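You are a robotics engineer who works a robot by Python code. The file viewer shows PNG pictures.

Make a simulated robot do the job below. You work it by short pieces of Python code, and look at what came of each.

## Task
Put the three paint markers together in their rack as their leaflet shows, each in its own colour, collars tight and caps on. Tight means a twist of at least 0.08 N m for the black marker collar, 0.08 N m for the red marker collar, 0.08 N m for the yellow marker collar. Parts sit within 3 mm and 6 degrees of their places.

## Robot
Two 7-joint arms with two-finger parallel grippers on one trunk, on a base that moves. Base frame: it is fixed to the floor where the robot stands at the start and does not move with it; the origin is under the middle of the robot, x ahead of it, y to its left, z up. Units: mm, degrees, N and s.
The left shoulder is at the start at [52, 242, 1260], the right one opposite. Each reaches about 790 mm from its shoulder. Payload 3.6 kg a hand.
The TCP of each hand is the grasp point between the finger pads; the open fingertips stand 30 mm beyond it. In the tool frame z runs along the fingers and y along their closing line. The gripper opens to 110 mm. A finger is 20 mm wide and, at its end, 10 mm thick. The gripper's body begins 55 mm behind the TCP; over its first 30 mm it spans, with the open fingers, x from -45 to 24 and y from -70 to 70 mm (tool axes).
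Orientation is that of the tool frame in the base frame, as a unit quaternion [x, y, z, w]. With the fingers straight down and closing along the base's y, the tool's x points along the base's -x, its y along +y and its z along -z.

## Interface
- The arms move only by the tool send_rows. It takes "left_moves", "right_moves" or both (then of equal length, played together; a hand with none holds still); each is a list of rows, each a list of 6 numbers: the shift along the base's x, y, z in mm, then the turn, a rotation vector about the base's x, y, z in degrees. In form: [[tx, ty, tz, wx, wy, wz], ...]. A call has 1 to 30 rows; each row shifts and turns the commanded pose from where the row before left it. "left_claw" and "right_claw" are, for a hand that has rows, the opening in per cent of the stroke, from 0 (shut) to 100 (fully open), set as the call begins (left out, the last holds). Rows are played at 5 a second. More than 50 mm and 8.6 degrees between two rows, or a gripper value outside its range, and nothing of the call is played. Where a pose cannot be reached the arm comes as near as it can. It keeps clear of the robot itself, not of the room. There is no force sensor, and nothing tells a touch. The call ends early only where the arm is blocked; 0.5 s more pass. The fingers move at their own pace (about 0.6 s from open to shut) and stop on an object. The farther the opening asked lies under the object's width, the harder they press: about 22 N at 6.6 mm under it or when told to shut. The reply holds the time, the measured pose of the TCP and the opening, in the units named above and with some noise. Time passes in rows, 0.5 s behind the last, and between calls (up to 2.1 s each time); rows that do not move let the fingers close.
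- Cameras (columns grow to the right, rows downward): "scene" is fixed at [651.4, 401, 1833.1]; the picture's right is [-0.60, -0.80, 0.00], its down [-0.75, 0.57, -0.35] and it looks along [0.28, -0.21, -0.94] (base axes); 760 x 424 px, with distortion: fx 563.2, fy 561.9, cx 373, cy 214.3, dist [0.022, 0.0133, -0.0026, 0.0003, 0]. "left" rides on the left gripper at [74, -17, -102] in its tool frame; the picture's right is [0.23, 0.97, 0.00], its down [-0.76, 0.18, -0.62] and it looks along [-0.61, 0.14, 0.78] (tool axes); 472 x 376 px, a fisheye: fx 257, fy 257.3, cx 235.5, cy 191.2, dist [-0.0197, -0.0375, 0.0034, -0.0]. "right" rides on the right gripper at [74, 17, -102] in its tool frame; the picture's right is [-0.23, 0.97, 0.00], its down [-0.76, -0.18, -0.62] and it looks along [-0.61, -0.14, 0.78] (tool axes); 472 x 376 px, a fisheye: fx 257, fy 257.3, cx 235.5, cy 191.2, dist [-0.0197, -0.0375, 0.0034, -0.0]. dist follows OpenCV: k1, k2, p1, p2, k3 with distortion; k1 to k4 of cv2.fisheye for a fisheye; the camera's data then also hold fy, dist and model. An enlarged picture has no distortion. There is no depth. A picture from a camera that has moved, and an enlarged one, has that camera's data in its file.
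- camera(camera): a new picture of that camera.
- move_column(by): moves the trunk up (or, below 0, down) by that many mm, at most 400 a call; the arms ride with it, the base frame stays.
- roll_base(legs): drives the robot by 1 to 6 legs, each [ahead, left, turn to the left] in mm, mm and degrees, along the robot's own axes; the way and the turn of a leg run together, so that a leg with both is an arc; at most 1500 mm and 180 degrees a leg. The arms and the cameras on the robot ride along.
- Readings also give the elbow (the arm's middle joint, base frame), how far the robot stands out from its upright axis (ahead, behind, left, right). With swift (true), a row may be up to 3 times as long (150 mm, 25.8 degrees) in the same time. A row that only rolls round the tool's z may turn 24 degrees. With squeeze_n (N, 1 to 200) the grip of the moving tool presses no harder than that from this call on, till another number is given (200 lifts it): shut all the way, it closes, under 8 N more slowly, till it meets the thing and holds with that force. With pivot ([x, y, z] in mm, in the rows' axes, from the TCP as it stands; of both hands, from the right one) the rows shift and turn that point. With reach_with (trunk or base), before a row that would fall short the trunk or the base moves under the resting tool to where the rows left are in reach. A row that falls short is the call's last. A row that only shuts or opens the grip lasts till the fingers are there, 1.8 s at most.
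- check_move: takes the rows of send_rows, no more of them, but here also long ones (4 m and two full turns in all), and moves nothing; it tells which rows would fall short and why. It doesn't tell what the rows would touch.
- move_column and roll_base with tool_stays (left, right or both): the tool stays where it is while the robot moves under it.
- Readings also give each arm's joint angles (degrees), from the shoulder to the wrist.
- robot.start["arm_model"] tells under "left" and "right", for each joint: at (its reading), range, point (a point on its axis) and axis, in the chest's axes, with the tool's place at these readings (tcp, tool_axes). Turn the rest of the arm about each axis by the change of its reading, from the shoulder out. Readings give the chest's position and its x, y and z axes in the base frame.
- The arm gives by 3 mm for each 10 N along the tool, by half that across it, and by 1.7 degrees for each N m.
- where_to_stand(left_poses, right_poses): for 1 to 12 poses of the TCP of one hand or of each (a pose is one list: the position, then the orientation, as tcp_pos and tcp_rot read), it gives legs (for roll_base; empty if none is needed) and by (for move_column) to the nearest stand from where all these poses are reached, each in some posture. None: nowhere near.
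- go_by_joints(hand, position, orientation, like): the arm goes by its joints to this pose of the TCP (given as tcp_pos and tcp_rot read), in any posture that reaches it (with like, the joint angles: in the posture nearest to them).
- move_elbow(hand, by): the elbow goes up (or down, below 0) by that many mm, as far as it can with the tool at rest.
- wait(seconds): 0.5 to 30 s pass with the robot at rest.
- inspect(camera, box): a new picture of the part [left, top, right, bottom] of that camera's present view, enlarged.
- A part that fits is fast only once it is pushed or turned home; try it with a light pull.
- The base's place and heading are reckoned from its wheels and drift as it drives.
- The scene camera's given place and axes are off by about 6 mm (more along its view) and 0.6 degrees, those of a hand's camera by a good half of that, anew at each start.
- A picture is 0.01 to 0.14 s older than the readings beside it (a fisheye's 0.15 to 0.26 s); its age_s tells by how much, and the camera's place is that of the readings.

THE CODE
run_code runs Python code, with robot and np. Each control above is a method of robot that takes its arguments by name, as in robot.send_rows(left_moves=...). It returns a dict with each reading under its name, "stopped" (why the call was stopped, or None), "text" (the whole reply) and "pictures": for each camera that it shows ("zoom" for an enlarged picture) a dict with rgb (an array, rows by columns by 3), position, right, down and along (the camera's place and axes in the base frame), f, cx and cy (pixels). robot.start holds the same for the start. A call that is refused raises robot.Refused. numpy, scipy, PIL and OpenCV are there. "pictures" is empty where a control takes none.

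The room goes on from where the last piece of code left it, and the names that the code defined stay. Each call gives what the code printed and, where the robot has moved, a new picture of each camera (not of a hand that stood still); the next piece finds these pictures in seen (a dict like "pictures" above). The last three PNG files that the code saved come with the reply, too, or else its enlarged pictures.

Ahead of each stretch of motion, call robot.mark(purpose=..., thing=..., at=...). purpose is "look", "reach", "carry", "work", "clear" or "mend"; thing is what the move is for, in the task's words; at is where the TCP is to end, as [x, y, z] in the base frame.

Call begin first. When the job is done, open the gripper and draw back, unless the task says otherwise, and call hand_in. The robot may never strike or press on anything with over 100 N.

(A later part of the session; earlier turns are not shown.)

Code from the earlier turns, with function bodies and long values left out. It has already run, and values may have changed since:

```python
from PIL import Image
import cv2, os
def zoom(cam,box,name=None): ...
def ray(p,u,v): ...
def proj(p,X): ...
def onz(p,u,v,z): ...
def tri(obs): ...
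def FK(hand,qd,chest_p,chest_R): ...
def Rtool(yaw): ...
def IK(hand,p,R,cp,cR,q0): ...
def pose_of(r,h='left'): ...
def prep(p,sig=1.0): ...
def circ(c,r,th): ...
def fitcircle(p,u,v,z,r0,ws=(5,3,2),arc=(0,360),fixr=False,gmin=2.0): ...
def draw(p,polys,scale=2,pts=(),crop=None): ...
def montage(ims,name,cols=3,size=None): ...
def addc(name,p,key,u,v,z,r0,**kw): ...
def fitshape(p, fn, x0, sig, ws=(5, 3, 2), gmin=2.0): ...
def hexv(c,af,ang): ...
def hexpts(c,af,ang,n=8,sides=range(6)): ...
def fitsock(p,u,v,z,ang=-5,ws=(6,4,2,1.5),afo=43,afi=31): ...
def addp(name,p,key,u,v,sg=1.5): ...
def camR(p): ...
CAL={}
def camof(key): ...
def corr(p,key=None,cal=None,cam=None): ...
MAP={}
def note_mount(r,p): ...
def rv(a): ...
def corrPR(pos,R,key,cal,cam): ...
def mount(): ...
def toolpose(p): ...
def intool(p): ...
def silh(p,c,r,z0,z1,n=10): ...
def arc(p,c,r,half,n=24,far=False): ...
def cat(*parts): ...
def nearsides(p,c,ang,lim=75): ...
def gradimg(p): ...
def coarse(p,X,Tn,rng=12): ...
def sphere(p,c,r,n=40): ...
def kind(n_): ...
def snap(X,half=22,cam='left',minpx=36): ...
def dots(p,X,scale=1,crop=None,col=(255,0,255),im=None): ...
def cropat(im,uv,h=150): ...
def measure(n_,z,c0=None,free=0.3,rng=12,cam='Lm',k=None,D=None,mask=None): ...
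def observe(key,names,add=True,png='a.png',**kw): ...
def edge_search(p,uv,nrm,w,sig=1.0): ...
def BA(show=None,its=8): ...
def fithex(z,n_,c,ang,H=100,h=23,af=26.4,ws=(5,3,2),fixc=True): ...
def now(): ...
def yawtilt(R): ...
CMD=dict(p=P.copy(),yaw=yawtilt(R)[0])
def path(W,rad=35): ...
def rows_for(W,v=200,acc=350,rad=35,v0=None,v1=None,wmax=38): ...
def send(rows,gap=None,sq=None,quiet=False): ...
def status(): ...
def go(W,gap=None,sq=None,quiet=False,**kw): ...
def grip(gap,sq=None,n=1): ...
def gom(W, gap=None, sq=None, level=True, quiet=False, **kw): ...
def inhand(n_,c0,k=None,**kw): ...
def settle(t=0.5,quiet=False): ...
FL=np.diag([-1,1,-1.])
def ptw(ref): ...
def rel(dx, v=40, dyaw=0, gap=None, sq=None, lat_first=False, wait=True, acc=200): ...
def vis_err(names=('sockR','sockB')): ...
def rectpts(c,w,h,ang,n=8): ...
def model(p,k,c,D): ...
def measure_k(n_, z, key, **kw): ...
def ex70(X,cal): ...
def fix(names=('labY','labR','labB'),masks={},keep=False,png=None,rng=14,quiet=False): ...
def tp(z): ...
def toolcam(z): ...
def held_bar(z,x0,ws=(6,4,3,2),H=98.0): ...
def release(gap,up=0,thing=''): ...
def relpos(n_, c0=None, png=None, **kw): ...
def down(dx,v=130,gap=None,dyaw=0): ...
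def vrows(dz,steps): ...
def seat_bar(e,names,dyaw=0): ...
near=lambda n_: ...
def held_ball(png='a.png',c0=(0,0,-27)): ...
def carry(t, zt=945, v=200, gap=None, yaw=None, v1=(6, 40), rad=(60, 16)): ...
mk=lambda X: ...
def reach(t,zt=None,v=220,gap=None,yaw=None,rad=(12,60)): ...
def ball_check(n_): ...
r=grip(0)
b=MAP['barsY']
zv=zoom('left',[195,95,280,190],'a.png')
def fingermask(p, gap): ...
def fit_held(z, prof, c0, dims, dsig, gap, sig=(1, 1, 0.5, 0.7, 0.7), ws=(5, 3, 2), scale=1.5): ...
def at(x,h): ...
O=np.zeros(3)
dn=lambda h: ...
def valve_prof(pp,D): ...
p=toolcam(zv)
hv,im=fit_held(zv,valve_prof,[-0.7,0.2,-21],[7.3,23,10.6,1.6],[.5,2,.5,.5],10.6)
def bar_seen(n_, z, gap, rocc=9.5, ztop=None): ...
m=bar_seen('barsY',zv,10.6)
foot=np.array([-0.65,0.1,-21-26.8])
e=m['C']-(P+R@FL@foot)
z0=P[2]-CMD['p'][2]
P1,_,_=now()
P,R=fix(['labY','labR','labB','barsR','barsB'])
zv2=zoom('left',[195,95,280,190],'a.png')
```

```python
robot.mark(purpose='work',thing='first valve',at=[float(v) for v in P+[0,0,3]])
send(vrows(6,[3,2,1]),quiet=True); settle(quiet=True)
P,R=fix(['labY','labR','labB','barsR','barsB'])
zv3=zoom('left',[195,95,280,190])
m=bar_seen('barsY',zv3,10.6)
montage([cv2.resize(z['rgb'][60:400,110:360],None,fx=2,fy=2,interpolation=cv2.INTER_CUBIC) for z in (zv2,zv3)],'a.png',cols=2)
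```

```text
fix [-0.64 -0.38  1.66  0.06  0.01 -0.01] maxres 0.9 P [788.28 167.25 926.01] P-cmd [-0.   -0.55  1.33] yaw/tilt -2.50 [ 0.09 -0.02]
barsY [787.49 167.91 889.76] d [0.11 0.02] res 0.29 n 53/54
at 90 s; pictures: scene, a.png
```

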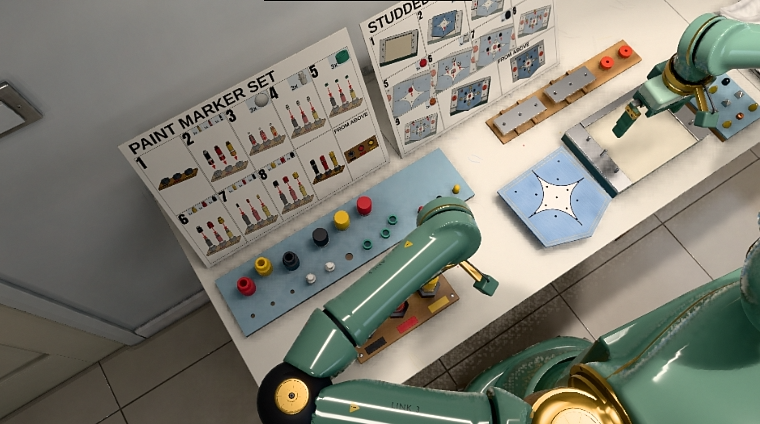

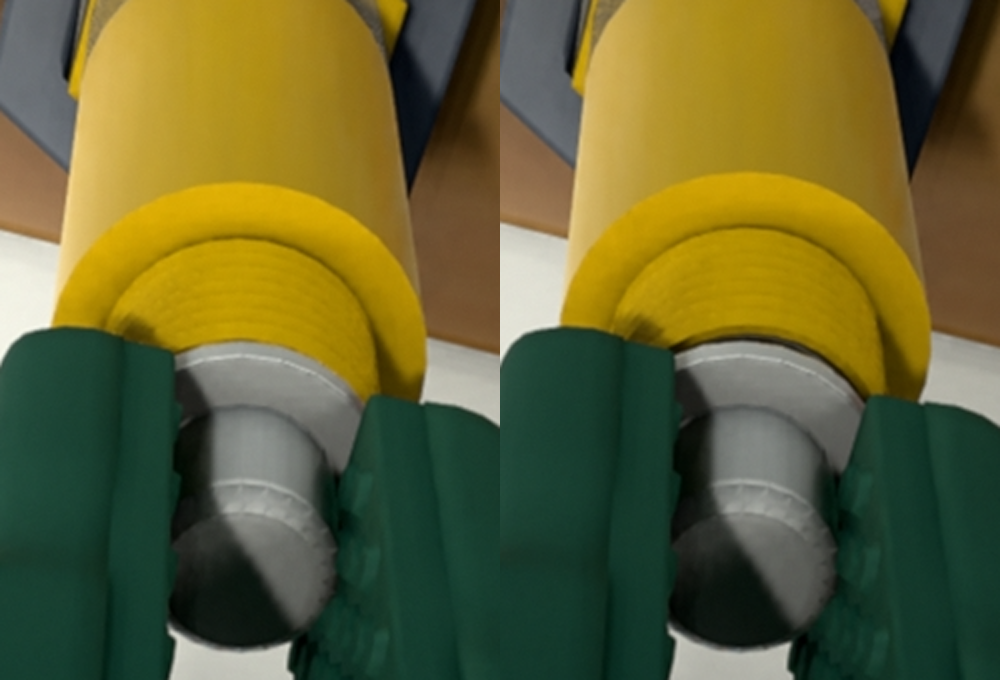

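```python
send(vrows(-10.5,[3,3,2.5,2])+[[0.]*6],quiet=True); settle(quiet=True)
P,R=fix(['labY','labR','labB','barsR','barsB'])
zv4=zoom('left',[195,95,280,190])
send(vrows(10.5,[4,3.5,2,1]),quiet=True); settle(quiet=True)
P,R=fix(['labY','labR','labB','barsR','barsB'])
zv5=zoom('left',[195,95,280,190]); m=bar_seen('barsY',zv5,10.6)
montage([cv2.resize(z['rgb'][60:400,110:360],None,fx=2,fy=2,interpolation=cv2.INTER_CUBIC) for z in (zv4,zv5)],'a.png',cols=2)
```

```text
fix [-0.1   0.28 -0.4  -0.01  0.04  0.04] maxres 0.4 P [788.08 167.13 923.29] P-cmd [-0.21 -0.68  9.11] yaw/tilt -2.53 [ 0.01 -0.22]
fix [-0.36  0.27  0.38  0.11  0.04  0.01] maxres 0.5 P [788.08 167.66 926.23] P-cmd [-0.2  -0.14  1.55] yaw/tilt -2.50 [ 0.12 -0.09]
barsY [787.44 167.75 889.76] d [ 0.06 -0.14] res 0.31 n 52/54
at 93 s; pictures: scene, a.png
```

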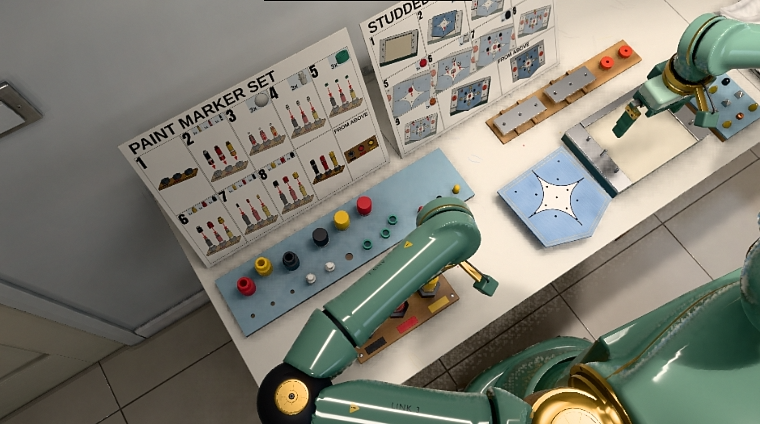

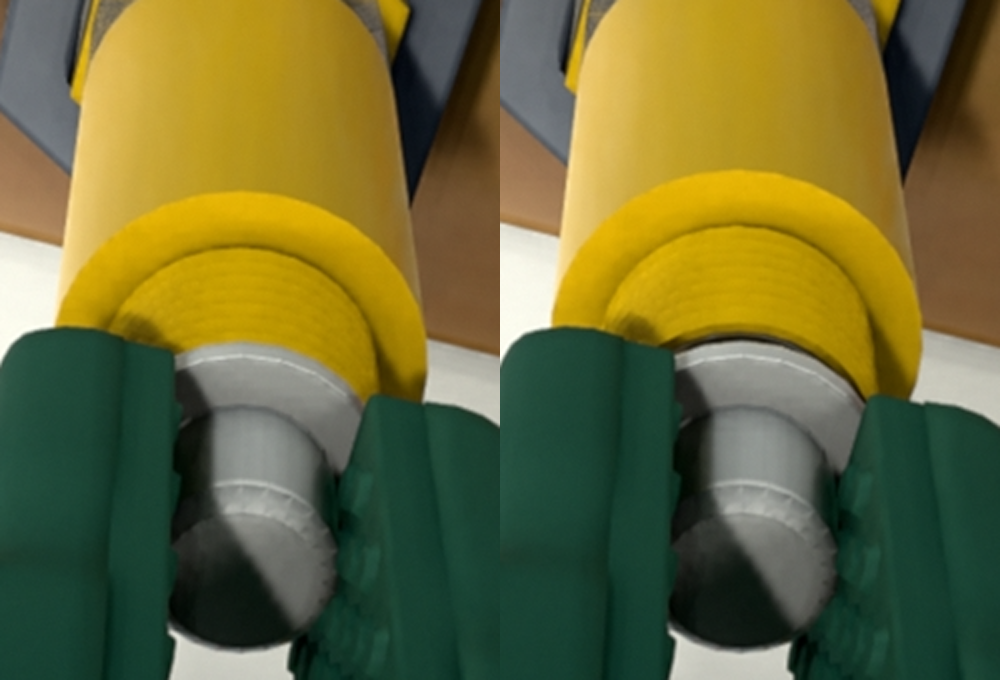

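```python
robot.mark(purpose='carry',thing='first valve',at=[788,167.5,923.3])
send(vrows(-3.4,[2.2,1.2]),quiet=True)
release(22,0,'first valve')
def pick_valve(n_,thing,others):
    global P,R
    b=MAP[n_]; robot.mark(purpose='reach',thing=thing,at=[b[0],b[1],833.5])
    reach([b[0]-0.3,b[1]+0.5,853],zt=CMD['p'][2]+26)
    P,R=fix(others,keep=False)
    m=measure_k(n_,snap(b),'now',free=0.3); print(m['C'],m['d'],m['D'],m['res']); Image.fromarray(m['im']).save('b.png')
    assert np.linalg.norm(m['d'])<1.5 and m['res']<0.4
    down(np.array([m['C'][0]-0.3,m['C'][1],833.0])-P,v=80)
    r=grip(0); assert 9<r['left_finger_gap']<12.5
def valve_prof(pp,D):
    rb,L,hf=D
    return cat(arc(pp,dn(0.9),5.85,70,24,far=True),arc(pp,dn(hf-0.3),6.0,60,20),arc(pp,dn(hf+0.1),9.15,80,36),arc(pp,dn(L),rb,85,40))
def valve_over(c_,thing,fixn):
    global P,R
    b=MAP['bars'+c_]; robot.mark(purpose='carry',thing=thing,at=[b[0],b[1],923])
    carry([b[0]+0.3,b[1],940.5],zt=968,rad=(60,20))
    P,R=fix(fixn)
    zv=zoom('left',[195,95,280,190])
    hv,im=fit_held(zv,valve_prof,[-0.4,0.2,-21],[7.1,25.6,10.4],[.1,.3,.2],10.6,sig=(1,1,.4,.7,.7))
    m=bar_seen('bars'+c_,zv,10.6); montage([im,m['im']],'a.png',cols=2)
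    e=m['C']-(P+R@FL@at(hv,26.8)); print('e',e); return e,hv
pick_valve('valve2','second valve',['valve1','valve2','ring1','ring2','ring3'])
e,hv=valve_over('R','second valve',['labY','labR','labB','barsB'])
```

```text
fix [ 0.41 -0.06 -1.18 -0.01 -0.    0.03] maxres 0.4 P [928.3  289.62 853.86] P-cmd [-0.08 -0.47  0.86] yaw/tilt -2.47 [ 0.1  -0.01]
[928.63 289.57 812.78] [-0.04 -0.03  0.  ] [ 9.13  5.94 10.52] 0.1398551816836071
t 99.1 P [928.42 289.72 833.31] P-cmd [ 0.01 -0.32  1.16] yaw -2.44 (0.06) tilt [0.15 0.02] gap 16.6 j7 70.4 read-P [-0.62  0.08 -0.21]
Traceback (most recent call last):
  File "code65", line 26, in <module>
    pick_valve('valve2','second valve',['valve1','valve2','ring1','ring2','ring3'])
    ~~~~~~~~~~^^^^^^^^^^^^^^^^^^^^^^^^^^^^^^^^^^^^^^^^^^^^^^^^^^^^^^^^^^^^^^^^^^^^^
  File "code65", line 13, in pick_valve
    r=grip(0); assert 9<r['left_finger_gap']<12.5
                      ^^^^^^^^^^^^^^^^^^^^^^^^^^^
AssertionError
at 99 s; pictures: scene, left, b.png
```

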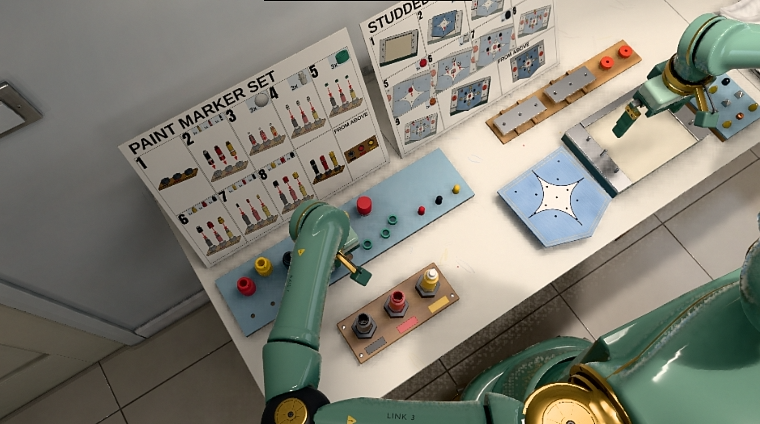

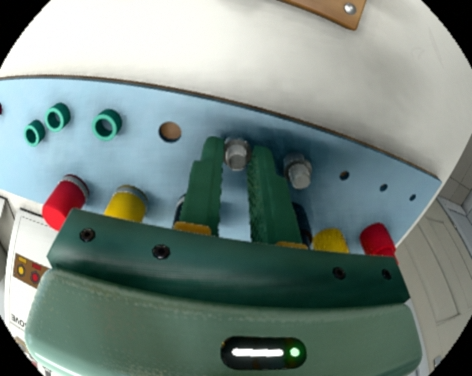

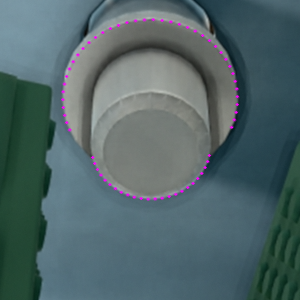

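```python
settle()
P,R=fix(['valve1','ring1','ring2','ring3'])
z=zoom('left',[200,110,275,190],'a.png')
```

```text
t 99.6 P [928.31 289.62 833.3 ] P-cmd [-0.11 -0.42  1.15] yaw -2.47 (0.03) tilt [0.17 0.04] gap 16.6 j7 70.4 read-P [-0.61  0.08 -0.2 ]
fix [-0.35 -0.07 -0.44 -0.02  0.04 -0.01] maxres 0.3 P [927.9  289.49 832.81] P-cmd [-0.52 -0.55  0.66] yaw/tilt -2.48 [0.15 0.07]
at 100 s; pictures: scene, a.png
```

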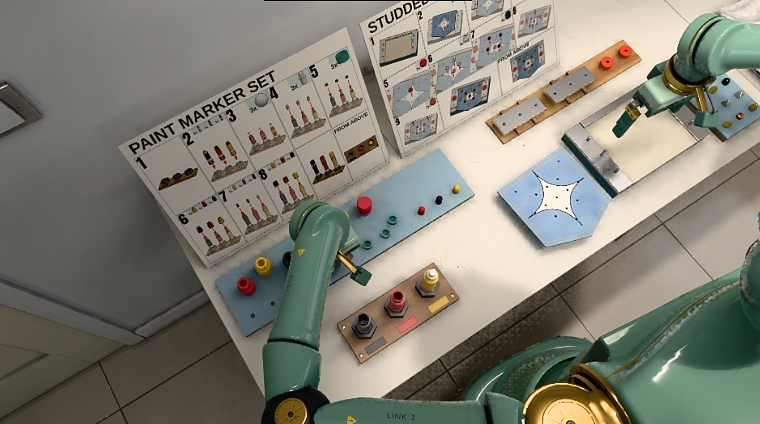

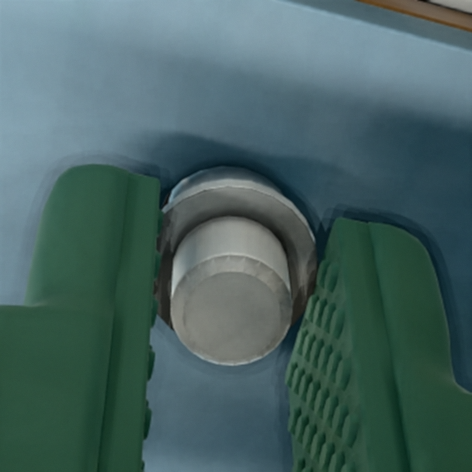

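```python
robot.mark(purpose='mend',thing='second valve',at=[928.3,289.6,834.6])
send([[0.]*6],gap=21,quiet=True)
send([[0.3,0,1.8,0,0,0]],quiet=True)
r=grip(0); assert 9<r['left_finger_gap']<12.5
def valve_over(c_,thing,fixn,zt):
    global P,R
    b=MAP['bars'+c_]; robot.mark(purpose='carry',thing=thing,at=[b[0],b[1],924])
    carry([b[0]+0.3,b[1],941.5],zt=970,rad=(60,20))
    P,R=fix(fixn)
    zv=zoom('left',[195,95,280,190])
    hv,im=fit_held(zv,valve_prof,[-0.4,0.2,zt],[7.1,25.6,10.4],[.1,.3,.2],10.6,sig=(1,1,.4,.7,.7))
    m=bar_seen('bars'+c_,zv,10.6); montage([im,m['im']],'a.png',cols=2)
    e=m['C']-(P+R@FL@at(hv,26.8)); print('e',e); return e,hv
settle(quiet=True); P,R=fix(['valve1','ring1','ring2','ring3']); zt=MAP['valve2'][2]-P[2]; print(zt)
e,hv=valve_over('R','second valve',['labY','labR','labB','barsB'],zt)
```

```text
t 101.2 P [929.65 288.95 834.1 ] P-cmd [ 0.93 -1.09  0.16] yaw -2.55 (-0.05) tilt [0.03 0.08] gap 10.5 j7 70.4 read-P [-0.95  0.15  0.4 ]
fix [-0.75  0.68  0.42  0.05  0.03  0.04] maxres 0.2 P [928.85 289.66 834.5 ] P-cmd [ 0.14 -0.38  0.55] yaw/tilt -2.52 [0.08 0.1 ]
-21.721380377301898
fix [ 0.31  0.45  0.5   0.1  -0.02 -0.09] maxres 0.4 P [793.58 237.83 943.28] P-cmd [-0.27  0.16  1.78] yaw/tilt -2.45 [0.19 0.05]
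held [ -0.12   0.11 -21.75  -0.31   0.21   6.98  25.97  10.08] res 0.24 n 71/76
barsR [793.28 237.48 889.79] d [-0.28 -0.2 ] res 0.22 n 56/63
e [-0.04 -0.49 -4.93]
at 105 s; pictures: scene, left, a.png
```

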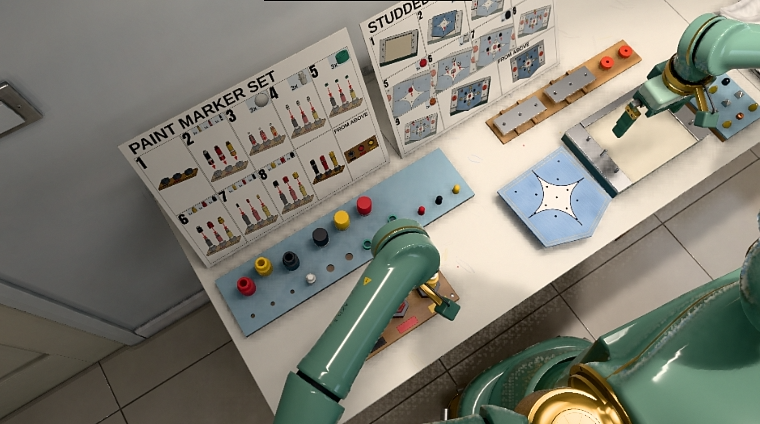

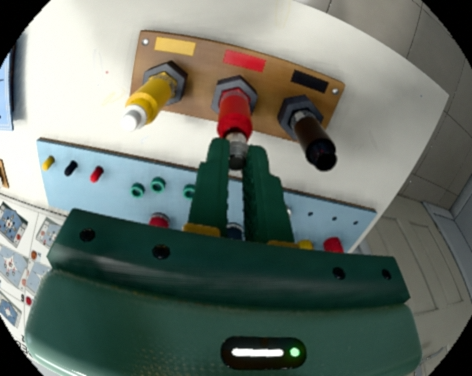

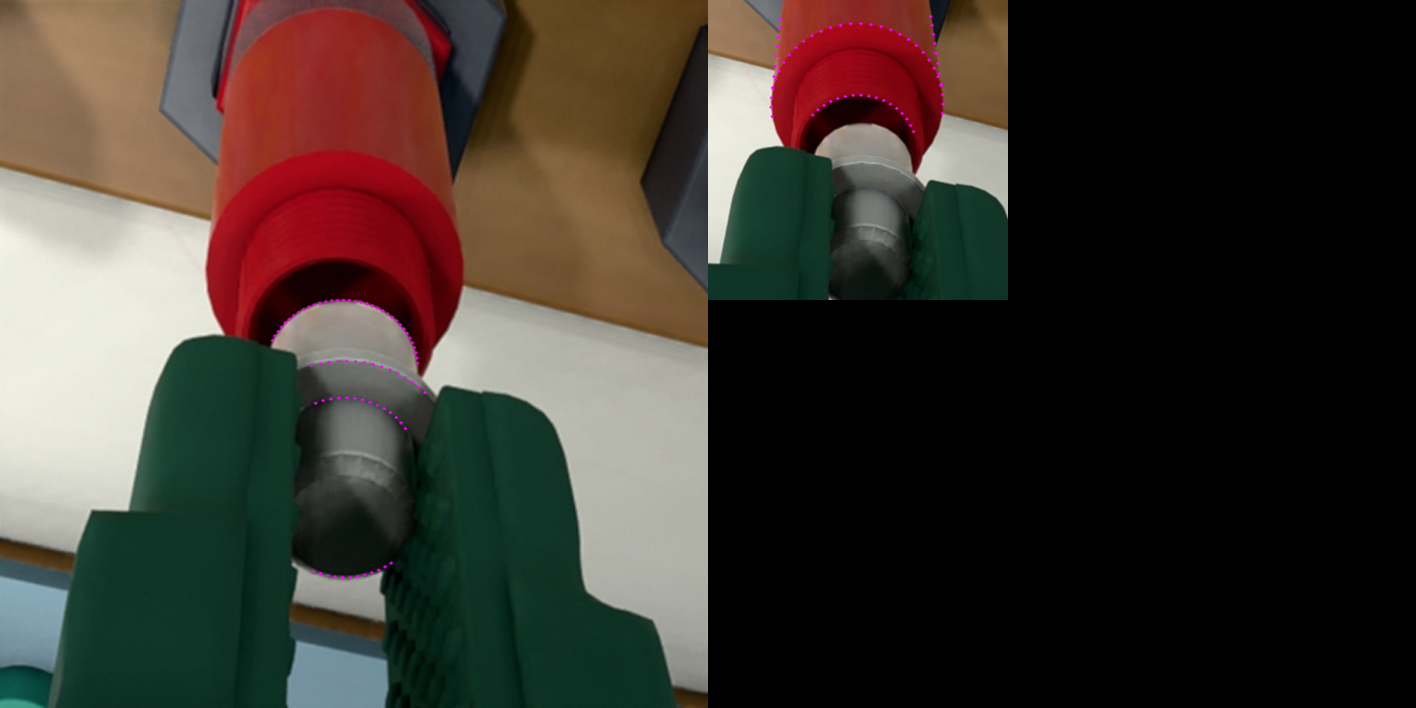

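```python
def seat_valve(e,hv,fixn,thing):
    global P,R
    zf=902.2-hv[2]; dz=zf-1.2-P[2]
    send([[float(e[0]),float(e[1]),-1.5,0,0,0]]+vrows(dz+1.5,[2.5,3,4,4,3,2,1]),quiet=True); settle(quiet=True)
    P,R=fix(fixn); print('rest',P[2]-zf); z=zoom('left',[195,95,280,190],'c.png')
    assert abs(P[2]-zf)<0.9
    release(22,1.0,thing)
seat_valve(e,hv,['labY','labR','labB','barsB'],'second valve')
def pick_valve(n_,thing,others):
    global P,R
    b=MAP[n_]; robot.mark(purpose='reach',thing=thing,at=[b[0],b[1],835])
    reach([b[0]-0.3,b[1]+0.5,853],zt=CMD['p'][2]+26)
    P,R=fix(others,keep=False)
    m=measure_k(n_,snap(b),'now',free=0.3); print(m['C'],m['d'],m['D'],m['res'])
    assert np.linalg.norm(m['d'])<1.5 and m['res']<0.4
    down(np.array([m['C'][0],m['C'][1],834.9])-P,v=80)
    r=grip(0); assert 9<r['left_finger_gap']<12.5
    settle(quiet=True); P,R=fix([o for o in others if o!=n_]); return MAP[n_][2]-P[2]
zt=pick_valve('valve1','third valve',['valve1','ring1','ring2','ring3'])
e,hv=valve_over('B','third valve',['labY','labR','labB'],zt)
```

```text
fix [-0.56  0.73 -0.76  0.08  0.05  0.07] maxres 0.3 P [793.79 237.14 923.63] P-cmd [-0.03 -0.04  2.66] yaw/tilt -2.53 [0.05 0.02]
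rest -0.32458254505661444
fix [ 0.09  0.69  0.88  0.03 -0.03 -0.05] maxres 0.3 P [931.81 333.07 854.18] P-cmd [0.06 1.12 1.18] yaw/tilt -2.49 [ 0.11 -0.13]
[931.99 331.43 812.75] [-0.06 -0.02  0.  ] [ 9.12  5.95 10.52] 0.21047201863145779
t 112.4 P [931.75 330.35 835.09] P-cmd [-0.18  0.04  1.37] yaw -2.52 (-0.02) tilt [ 0.11 -0.2 ] gap 10.6 j7 63.0 read-P [-0.75  1.25  0.51]
fix [ 0.4   0.42 -0.2   0.05 -0.02  0.03] maxres 0.2 P [932.12 330.73 834.89] P-cmd [0.19 0.43 1.16] yaw/tilt -2.51 [ 0.25 -0.25]
fix [ 0.38  0.63 -0.04  0.1  -0.05  0.03] maxres 1.1 P [798.63 306.68 943.14] P-cmd [-0.29 -0.81  1.64] yaw/tilt -2.46 [ 0.18 -0.1 ]
held [ -0.26   0.26 -22.27  -0.73   0.28   7.    26.09  10.19] res 0.30 n 75/76
barsB [798.61 307.31 889.78] d [-0.01 -0.18] res 0.22 n 60/63
e [ 0.28  0.54 -4.3 ]
at 116 s; pictures: scene, left, c.png, a.png
```

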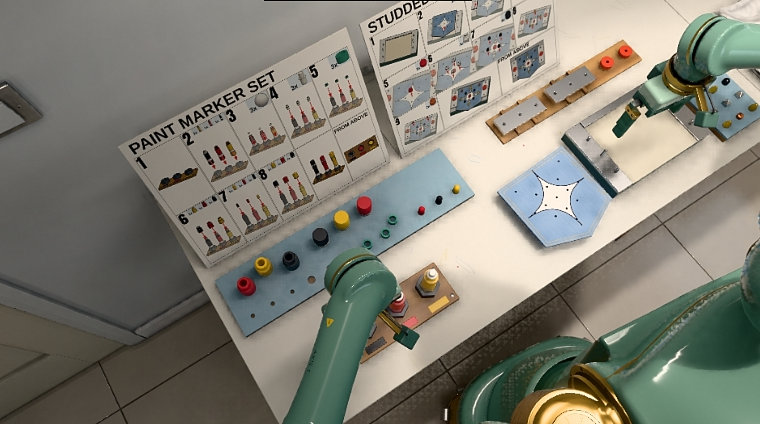

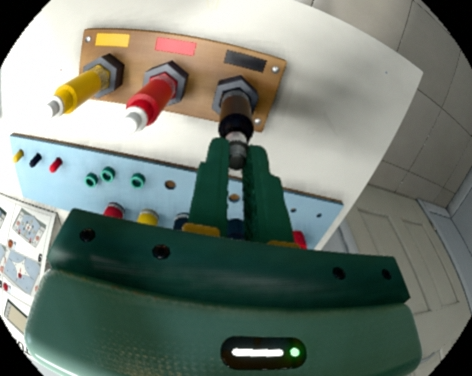

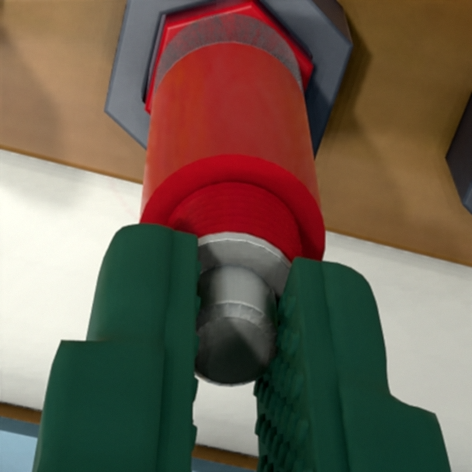

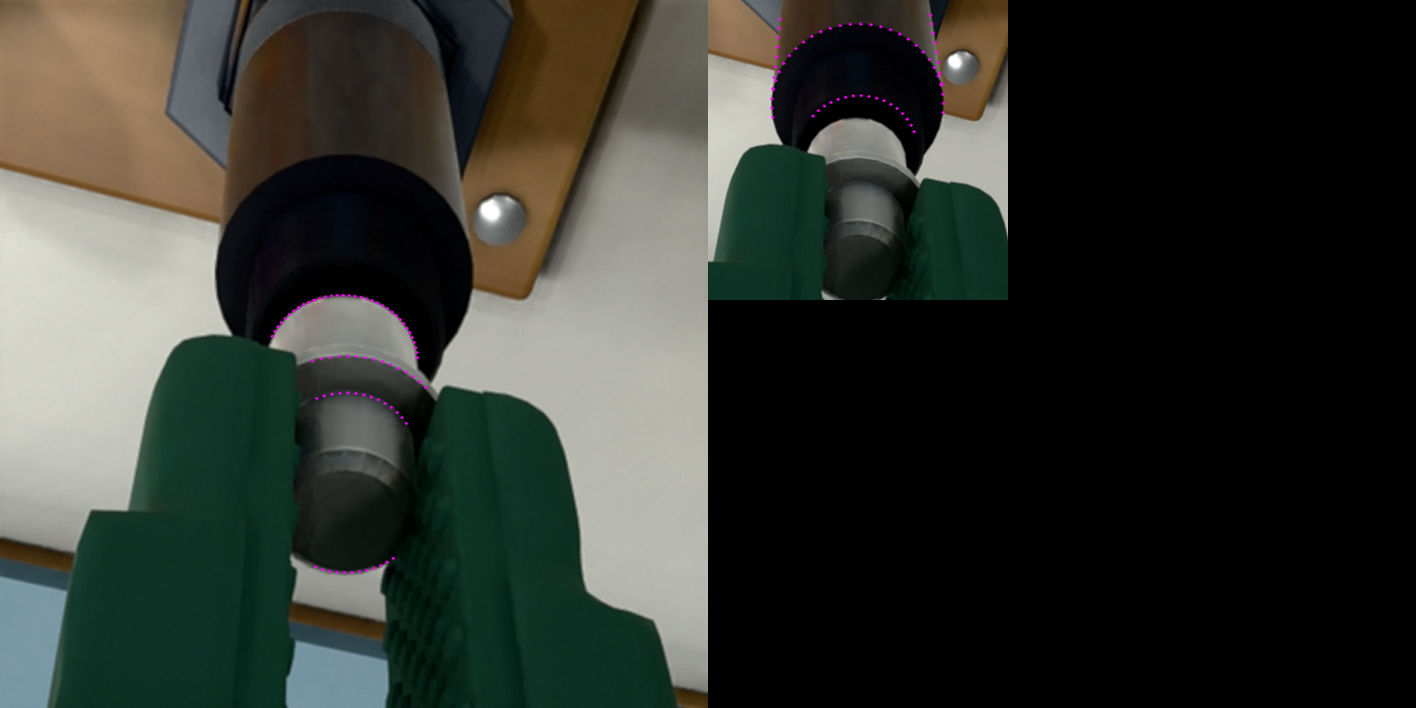

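```python
seat_valve(e,hv,['labY','labR','labB'],'third valve')
b=MAP['ring1']; robot.mark(purpose='reach',thing='first ring',at=[b[0],b[1],824])
reach([b[0],b[1],843],zt=CMD['p'][2]+26,gap=28)
P,R=fix(['ring1','ring2','ring3','capR'])
z=snap(b); m=measure_k('ring1',z,'now',free=0.3); print(m['C'],m['d'],m['D'],m['res'])
p=corr(z,'now')
x,res,nn=fitshape(p,lambda x:cat(arc(p,m['C']-[0,0,x[0]],9.2,70,40)),[9],[2],ws=(5,3,2)); print('ring height',x,res)
Image.fromarray(dots(p,np.vstack([model(p,'ring',m['C'],m['D'])[0],arc(p,m['C']-[0,0,x[0]],9.2,70,40)[0]]))).save('a.png')
zs=zoom('scene',[345,262,450,345],'b.png')
```

```text
fix [ 0.14 -0.56  0.4  -0.08 -0.02 -0.01] maxres 0.3 P [799.16 308.   924.09] P-cmd [-0.05 -0.04  2.46] yaw/tilt -2.54 [ 0.08 -0.13]
rest -0.3796173978839761
  skip capR 0.20395054069781232 18
fix [ 0.88 -0.32  0.05  0.   -0.05 -0.05] maxres 0.3 P [922.41 205.43 843.94] P-cmd [ 0.33 -0.43  0.94] yaw/tilt -2.63 [ 0.14 -0.12]
[922.05 205.87 800.  ] [-0.02  0.01  0.  ] [9.29 6.4 ] 0.3822654565257676
ring height [9.66] 0.20486565189515857
at 122 s; pictures: scene, left, c.png, a.png, b.png
```

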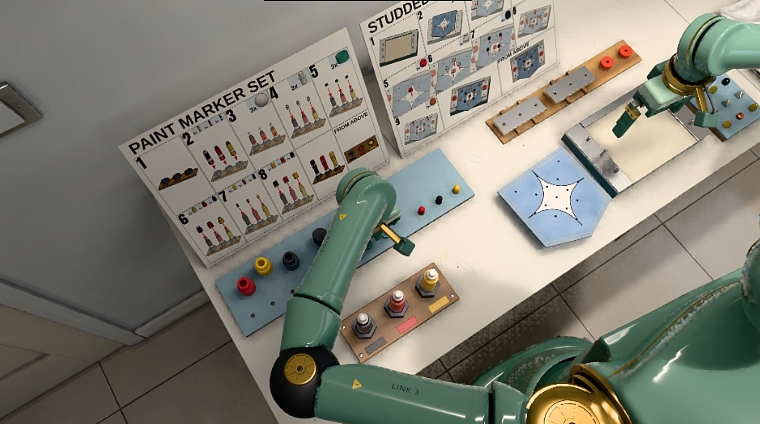

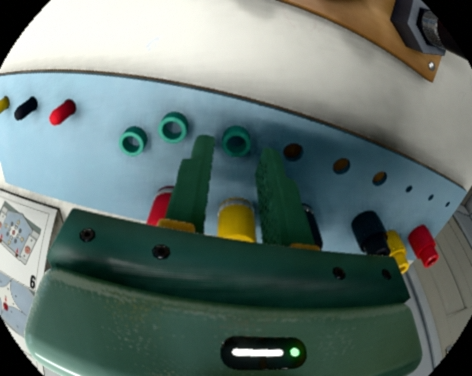

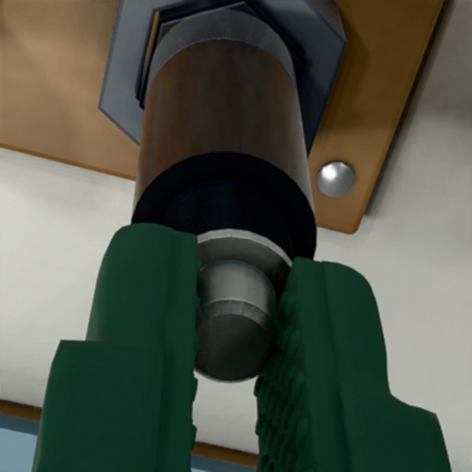

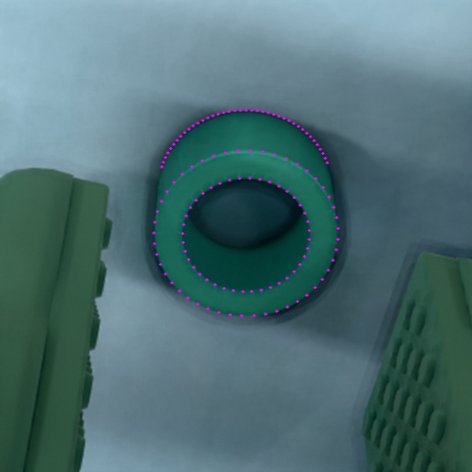

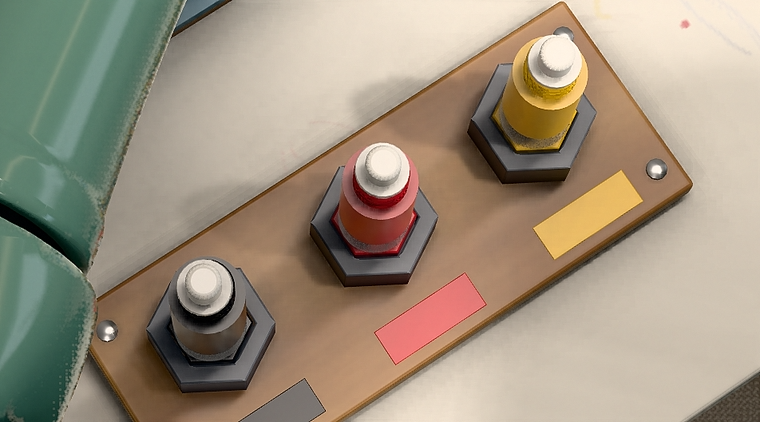

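```python
def ring_prof(pp,D):
    return cat(arc(pp,O,9.2,176,60),arc(pp,O,6.45,176,60),arc(pp,dn(D[0]),9.2,70,30))
for c_ in 'YRB': MAP['vs'+c_]=MAP['bars'+c_]+[0,0,12.4]
def valve_seen(c_,z,gap,hv,rh,hh):
    # valve axis from the flange's and the stem foot's near edges, leaving out what the fingers and the held part hide
    p=corr(z,'now'); P,R=tp(z); F=R@FL; tc=toolcam(z); fm=fingermask(tc,gap); c0=MAP['vs'+c_]
    def full(x):
        c=np.array([x[0],x[1],c0[2]]); return cat(arc(p,c-[0,0,10.5],9.15,85,44),arc(p,c-[0,0,10.2],6.0,70,24),arc(p,c-[0,0,1.3],6.0,70,24))
    X=(full(c0)[0]-P)@F; o=tc['position']; zb=hv[2]-hh; Q=X+(o-X)*((zb-X[:,2])/(o[2]-X[:,2]))[:,None]
    mk=fm(X)&(np.linalg.norm(Q[:,:2]-hv[:2],axis=1)>rh+0.8)&(Q[:,0]<hv[0]+3)
    fn=lambda x:tuple(a[mk] for a in full(x))
    sh=coarse(p,*fn(c0),8); c1=onz(p,*(proj(p,c0)[0]+sh),c0[2])
    x,res,nn=fitshape(p,fn,c1[:2],[2,2],ws=(3,2,1.5)); C=np.r_[x,c0[2]]
    print('valve',C,'d',x-c0[:2],'res %.2f n %d/%d'%(res,nn,mk.sum())); return C,fn(x)[0]
def ring_over(c_,thing,fixn,zt,yaw=-2.5):
    global P,R
    b=MAP['vs'+c_]; robot.mark(purpose='carry',thing=thing,at=[b[0],b[1],925])
    carry([b[0]+0.2,b[1],940.5],zt=966,rad=(60,20),yaw=yaw)
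    P,R=fix(fixn)
    zv=zoom('left',[195,100,280,190])
    hv,im=fit_held(zv,ring_prof,[0,0.1,zt],[9.3],[.3],17,sig=(1,1,.4,1,1))
    C,X=valve_seen(c_,zv,17,hv,9.2,9.3); Image.fromarray(dots(corr(zv,'now'),X,1.5,col=(0,255,255),im=im)).save('a.png')
    e=C-(P+R@FL@at(hv,9.3)); print('e',e); return e,hv
down(np.array([m['C'][0],m['C'][1],824.5])-P,v=80)
r=grip(0); assert 15.5<r['left_finger_gap']<19
settle(quiet=True); P,R=fix(['ring2','ring3']); zt=800-P[2]
e,hv=ring_over('B','first ring',['labY','labR','labB'],zt)
```

```text
t 123.1 P [921.44 205.1  825.19] P-cmd [-0.27 -1.19  1.63] yaw -2.55 (-0.05) tilt [0.11 0.03] gap 17.3 j7 83.4 read-P [-0.24  0.6  -0.39]
fix [ 0.28  1.05 -0.33  0.06 -0.    0.04] maxres 0.3 P [921.74 206.2  825.  ] P-cmd [ 0.03 -0.1   1.43] yaw/tilt -2.52 [0.17 0.01]
fix [-0.18  0.2   0.24  0.01  0.02  0.05] maxres 0.4 P [799.07 306.57 942.25] P-cmd [ 0.24 -0.92  1.75] yaw/tilt -2.58 [0.17 0.03]
held [  0.75   0.11 -24.9    0.22   0.49   9.79] res 0.52 n 110/119
valve [798.97 308.05 902.18] d [0.34 0.56] res 0.87 n 76/79
e [-0.76  1.26 -5.88]
at 127 s; pictures: scene, left, a.png
```

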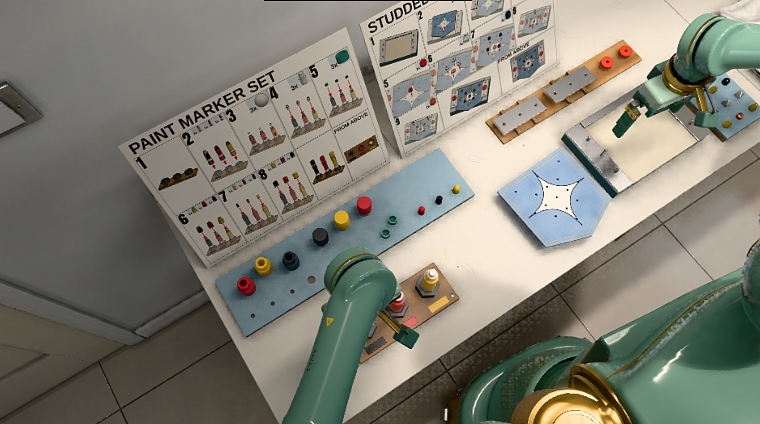

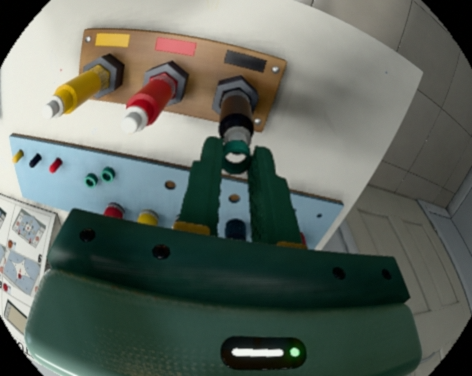

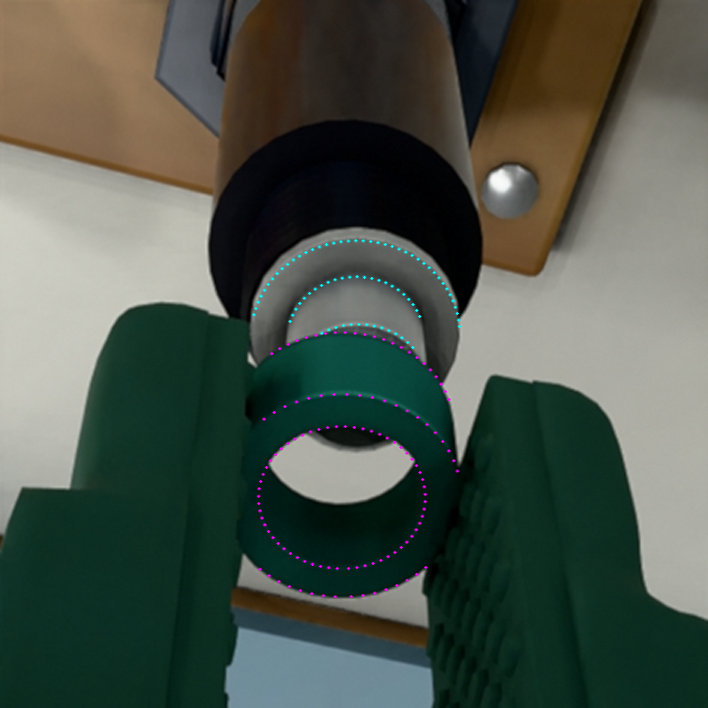

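```python
def seat_ring(e,hv,fixn):
    global P,R
    zf=891.7+9.4-hv[2]; dz=zf-1.2-P[2]
    send([[float(e[0]),float(e[1]),-1.5,0,0,0]]+vrows(dz+1.5,[2,2.5,2.5,3,3,2,1]),quiet=True); settle(quiet=True)
    P,R=fix(fixn); print('rest',P[2]-zf); z=zoom('left',[195,100,280,190],'c.png')
    assert abs(P[2]-zf)<0.9
seat_ring(e,hv,['labY','labR','labB'])
```

```text
fix [-0.72  0.77  0.14  0.08  0.07  0.04] maxres 0.5 P [797.65 308.14 925.77] P-cmd [-0.42 -0.61  2.72] yaw/tilt -2.59 [ 0.24 -0.21]
rest -0.22998651706996043
at 129 s; pictures: scene, left, c.png
```

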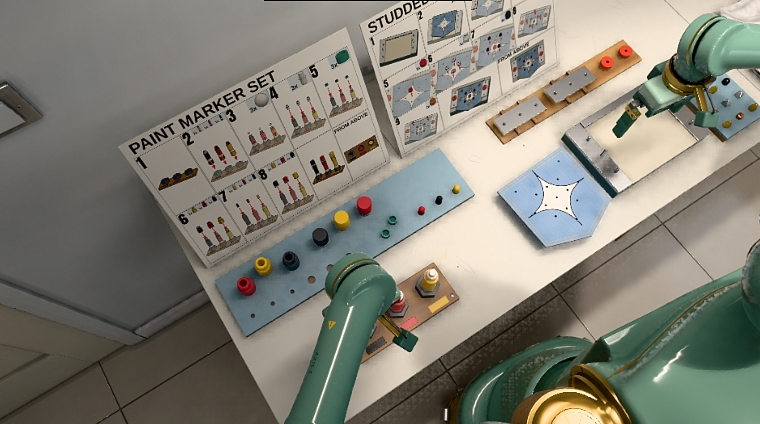

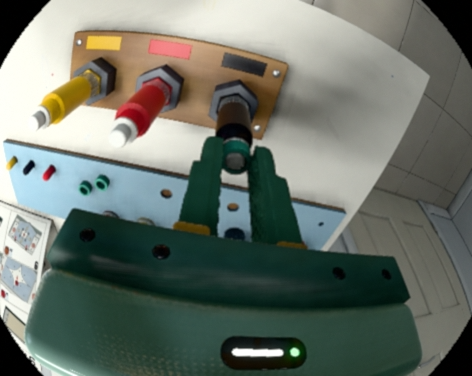

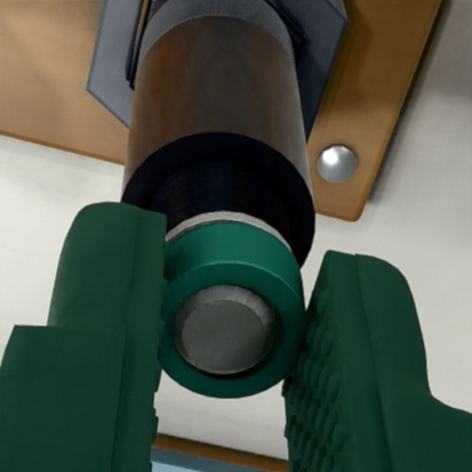

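```python
release(28,1.0,'first ring')
def hover_ring(n_,thing,yaw,others):
    global P,R
    b=MAP[n_]; robot.mark(purpose='reach',thing=thing,at=[b[0],b[1],824.5])
    reach([b[0],b[1],843],zt=CMD['p'][2]+26,yaw=yaw)
    P,R=fix(others)
    z=snap(b); m=measure_k(n_,z,'now',free=0.3); print(m['C'],m['d'],m['D'],m['res']); Image.fromarray(m['im']).save('b.png')
    assert np.linalg.norm(m['d'])<1.2 and m['res']<0.5 and np.abs(CAL['now'][:3]).max()<2.5
    return m
m=hover_ring('ring2','second ring',-26,['ring2','ring3'])
print('ring3 in tool',FL@R.T@(MAP['ring3']-P))
down(np.array([m['C'][0],m['C'][1],824.2])-P,v=80)
r=grip(0); assert 15.5<r['left_finger_gap']<19
settle(quiet=True); P,R=fix(['ring3']); zt=800-P[2]
e,hv=ring_over('R','second ring',['labY','labR','labB'],zt)
```

```text
skip ring3 0.266005132834706 16
fix [-0.46 -0.09 -0.22 -0.    0.04 -0.01] maxres 0.1 P [917.63 164.39 844.1 ] P-cmd [-1.08  0.42  1.1 ] yaw/tilt -26.04 [ 0.02 -0.17]
[918.71 163.97 799.98] [0.01 0.   0.  ] [9.3  6.44] 0.43295200299261344
ring3 in tool [ 25.92 -19.19 -44.15]
t 134.3 P [919.63 163.7  823.46] P-cmd [-0.16  0.15  0.35] yaw -26.04 (-0.04) tilt [ 0.09 -0.14] gap 16.8 j7 66.0 read-P [-0.93 -0.3   0.14]
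  skip ring3 0.224358348780061 20
Traceback (most recent call last):
  File "code72", line 15, in <module>
    settle(quiet=True); P,R=fix(['ring3']); zt=800-P[2]
                            ~~~^^^^^^^^^^^
  File "code43", line 23, in fix
    if not quiet: print('fix',so.x,'maxres %.1f'%np.abs(so.fun[6:]).max(),'P',P,'P-cmd',P-CMD['p'],'yaw/tilt %.2f'%yawtilt(R)[0],yawtilt(R)[1])
                                                 ~~~~~~~~~~~~~~~~~~~~~~^^
ValueError: zero-size array to reduction operation maximum which has no identity
at 135 s; pictures: scene, left, b.png
```

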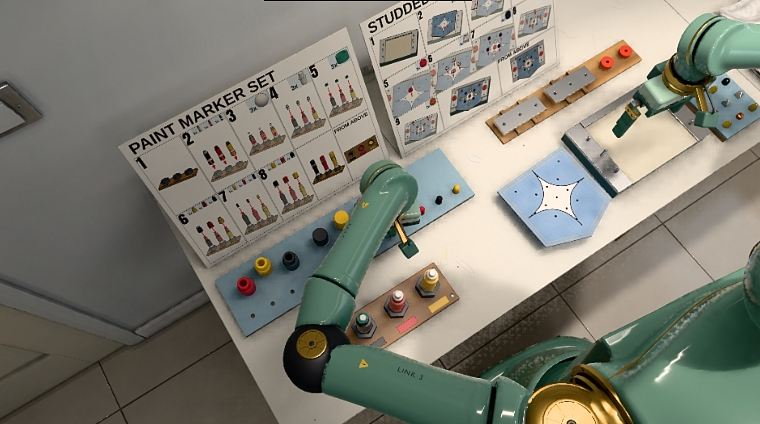

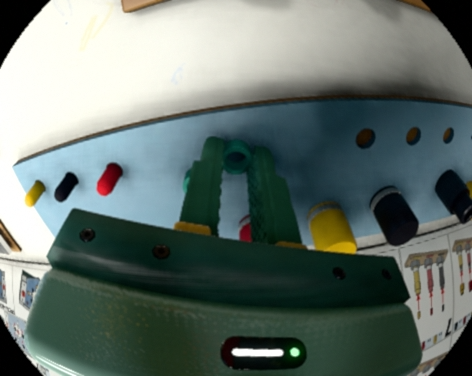

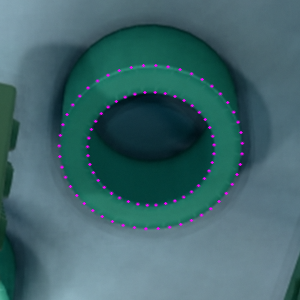

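```python
CAL['now']=np.zeros(6)
NIB2={n_:snap(MAP[n_]-[0,0,10],minpx=26) for n_ in ['nibY','nibB','nibR']}
CAP2={n_:snap(MAP[n_]-[0,0,18],half=30) for n_ in ['capY','capB']}
montage([z['rgb'] for z in list(NIB2.values())+list(CAP2.values())],'b.png',cols=3)
e,hv=ring_over('R','second ring',['labY','labR','labB'],-24.1)
```

```text
fix [-0.35  0.41  0.32  0.07  0.03 -0.02] maxres 0.3 P [793.12 237.52 942.61] P-cmd [-0.63 -0.16  2.11] yaw/tilt -2.61 [ 0.21 -0.03]
held [ -0.07   0.21 -24.05  -0.21   0.34   9.9 ] res 0.47 n 116/119
valve [792.89 237.03 902.19] d [-0.67 -0.65] res 0.25 n 55/64
e [-0.14 -0.79 -7.07]
at 138 s; pictures: scene, left, b.png, a.png
```

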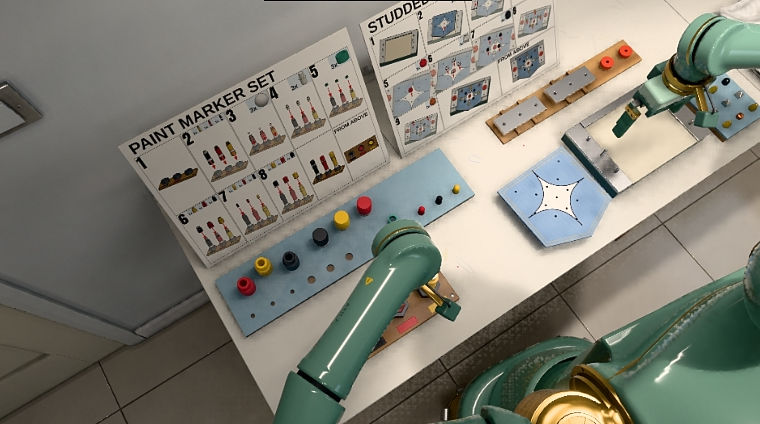

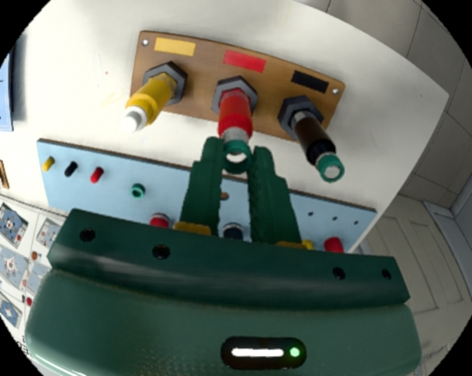

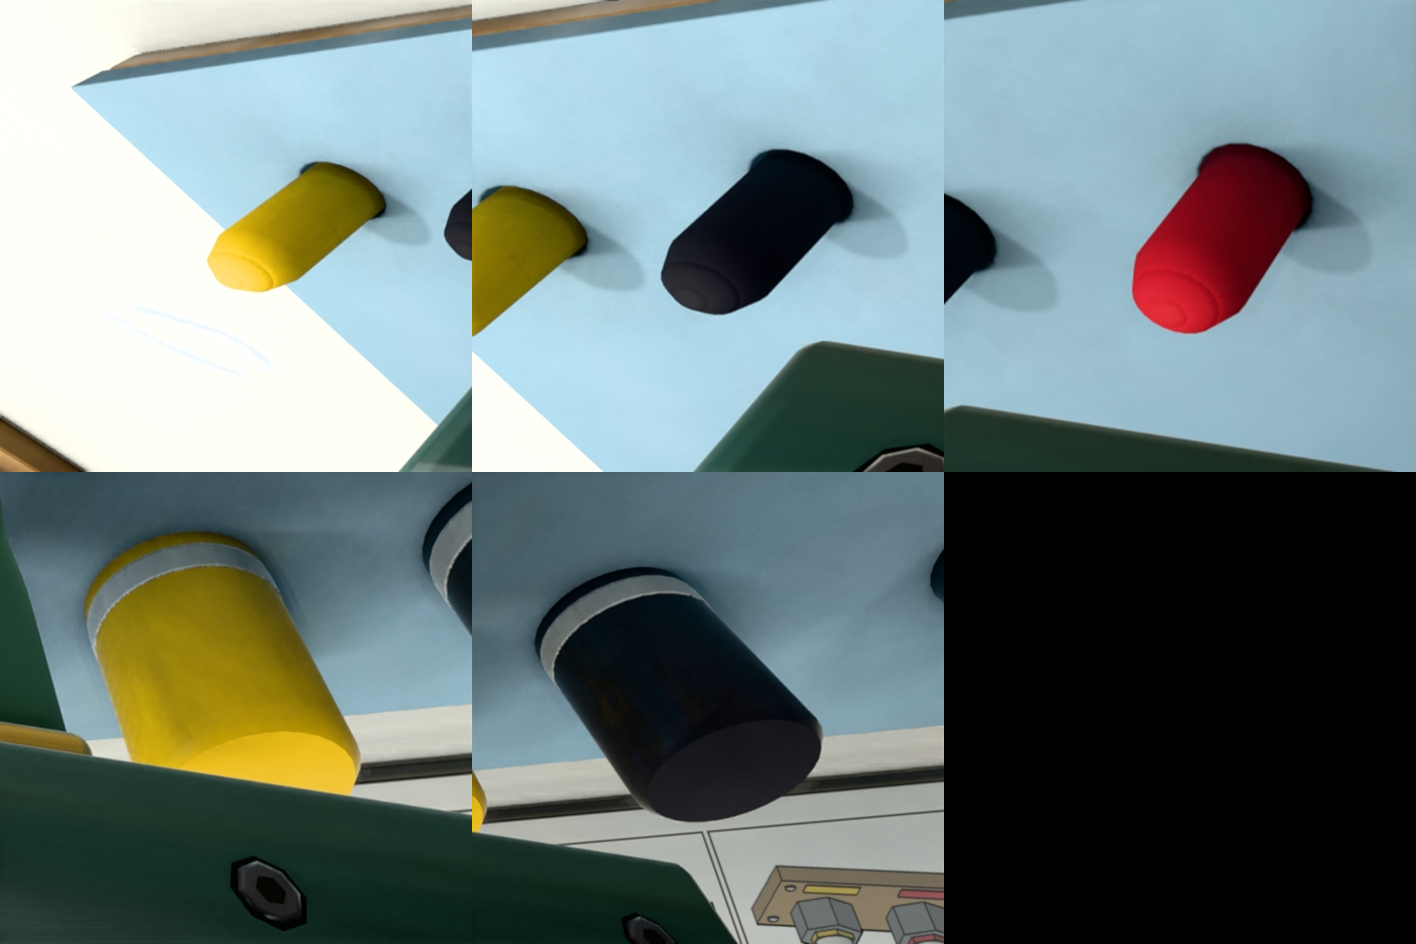

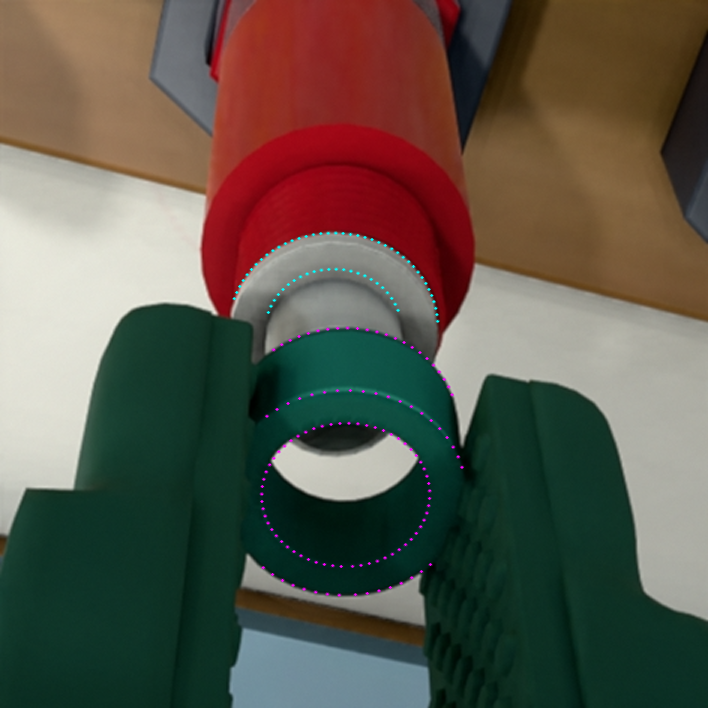

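```python
def valve_seen(c_,z,gap,hv,rh,hh):
    p=corr(z,'now'); P,R=tp(z); F=R@FL; tc=toolcam(z); fm=fingermask(tc,gap); c0=MAP['vs'+c_]
    def full(x):
        c=np.array([x[0],x[1],c0[2]]); return cat(arc(p,c-[0,0,12.4],9.2,85,44),arc(p,c-[0,0,10.4],9.15,60,30),arc(p,c-[0,0,10.3],6.0,70,30),arc(p,c-[0,0,0.9],5.85,40,20,far=True))
    X=(full(c0)[0]-P)@F; o=tc['position']; zb=hv[2]-hh; Q=X+(o-X)*((zb-X[:,2])/(o[2]-X[:,2]))[:,None]; Q2=X+(o-X)*((hv[2]-X[:,2])/(o[2]-X[:,2]))[:,None]
    d1=np.linalg.norm(Q[:,:2]-hv[:2],axis=1); d2=np.linalg.norm(Q2[:,:2]-hv[:2],axis=1)
    mk=fm(X)&((d1>rh+0.8)&(Q[:,0]<hv[0]+3)|(d1<6)&(d2<6))
    fn=lambda x:tuple(a[mk] for a in full(x))
    sh=coarse(p,*fn(c0),10); c1=onz(p,*(proj(p,c0)[0]+sh),c0[2])
    x,res,nn=fitshape(p,fn,c1[:2],[2,2],ws=(2.5,2,1.5)); C=np.r_[x,c0[2]]
    print('valve',C,'d',x-c0[:2],'res %.2f n %d/%d'%(res,nn,mk.sum())); return C,fn(x)[0]
zv=zoom('left',[195,100,280,190])
C,X=valve_seen('R',zv,17,hv,9.2,9.5); Image.fromarray(dots(corr(zv,'now'),X,1.5,col=(0,255,255))).save('a.png')
e=C-(P+R@FL@at(hv,9.3)); print(e)
```

```text
valve [793.74 237.24 902.19] d [ 0.18 -0.44] res 0.52 n 106/121
[ 0.71 -0.58 -7.07]
at 138 s; pictures: a.png
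```

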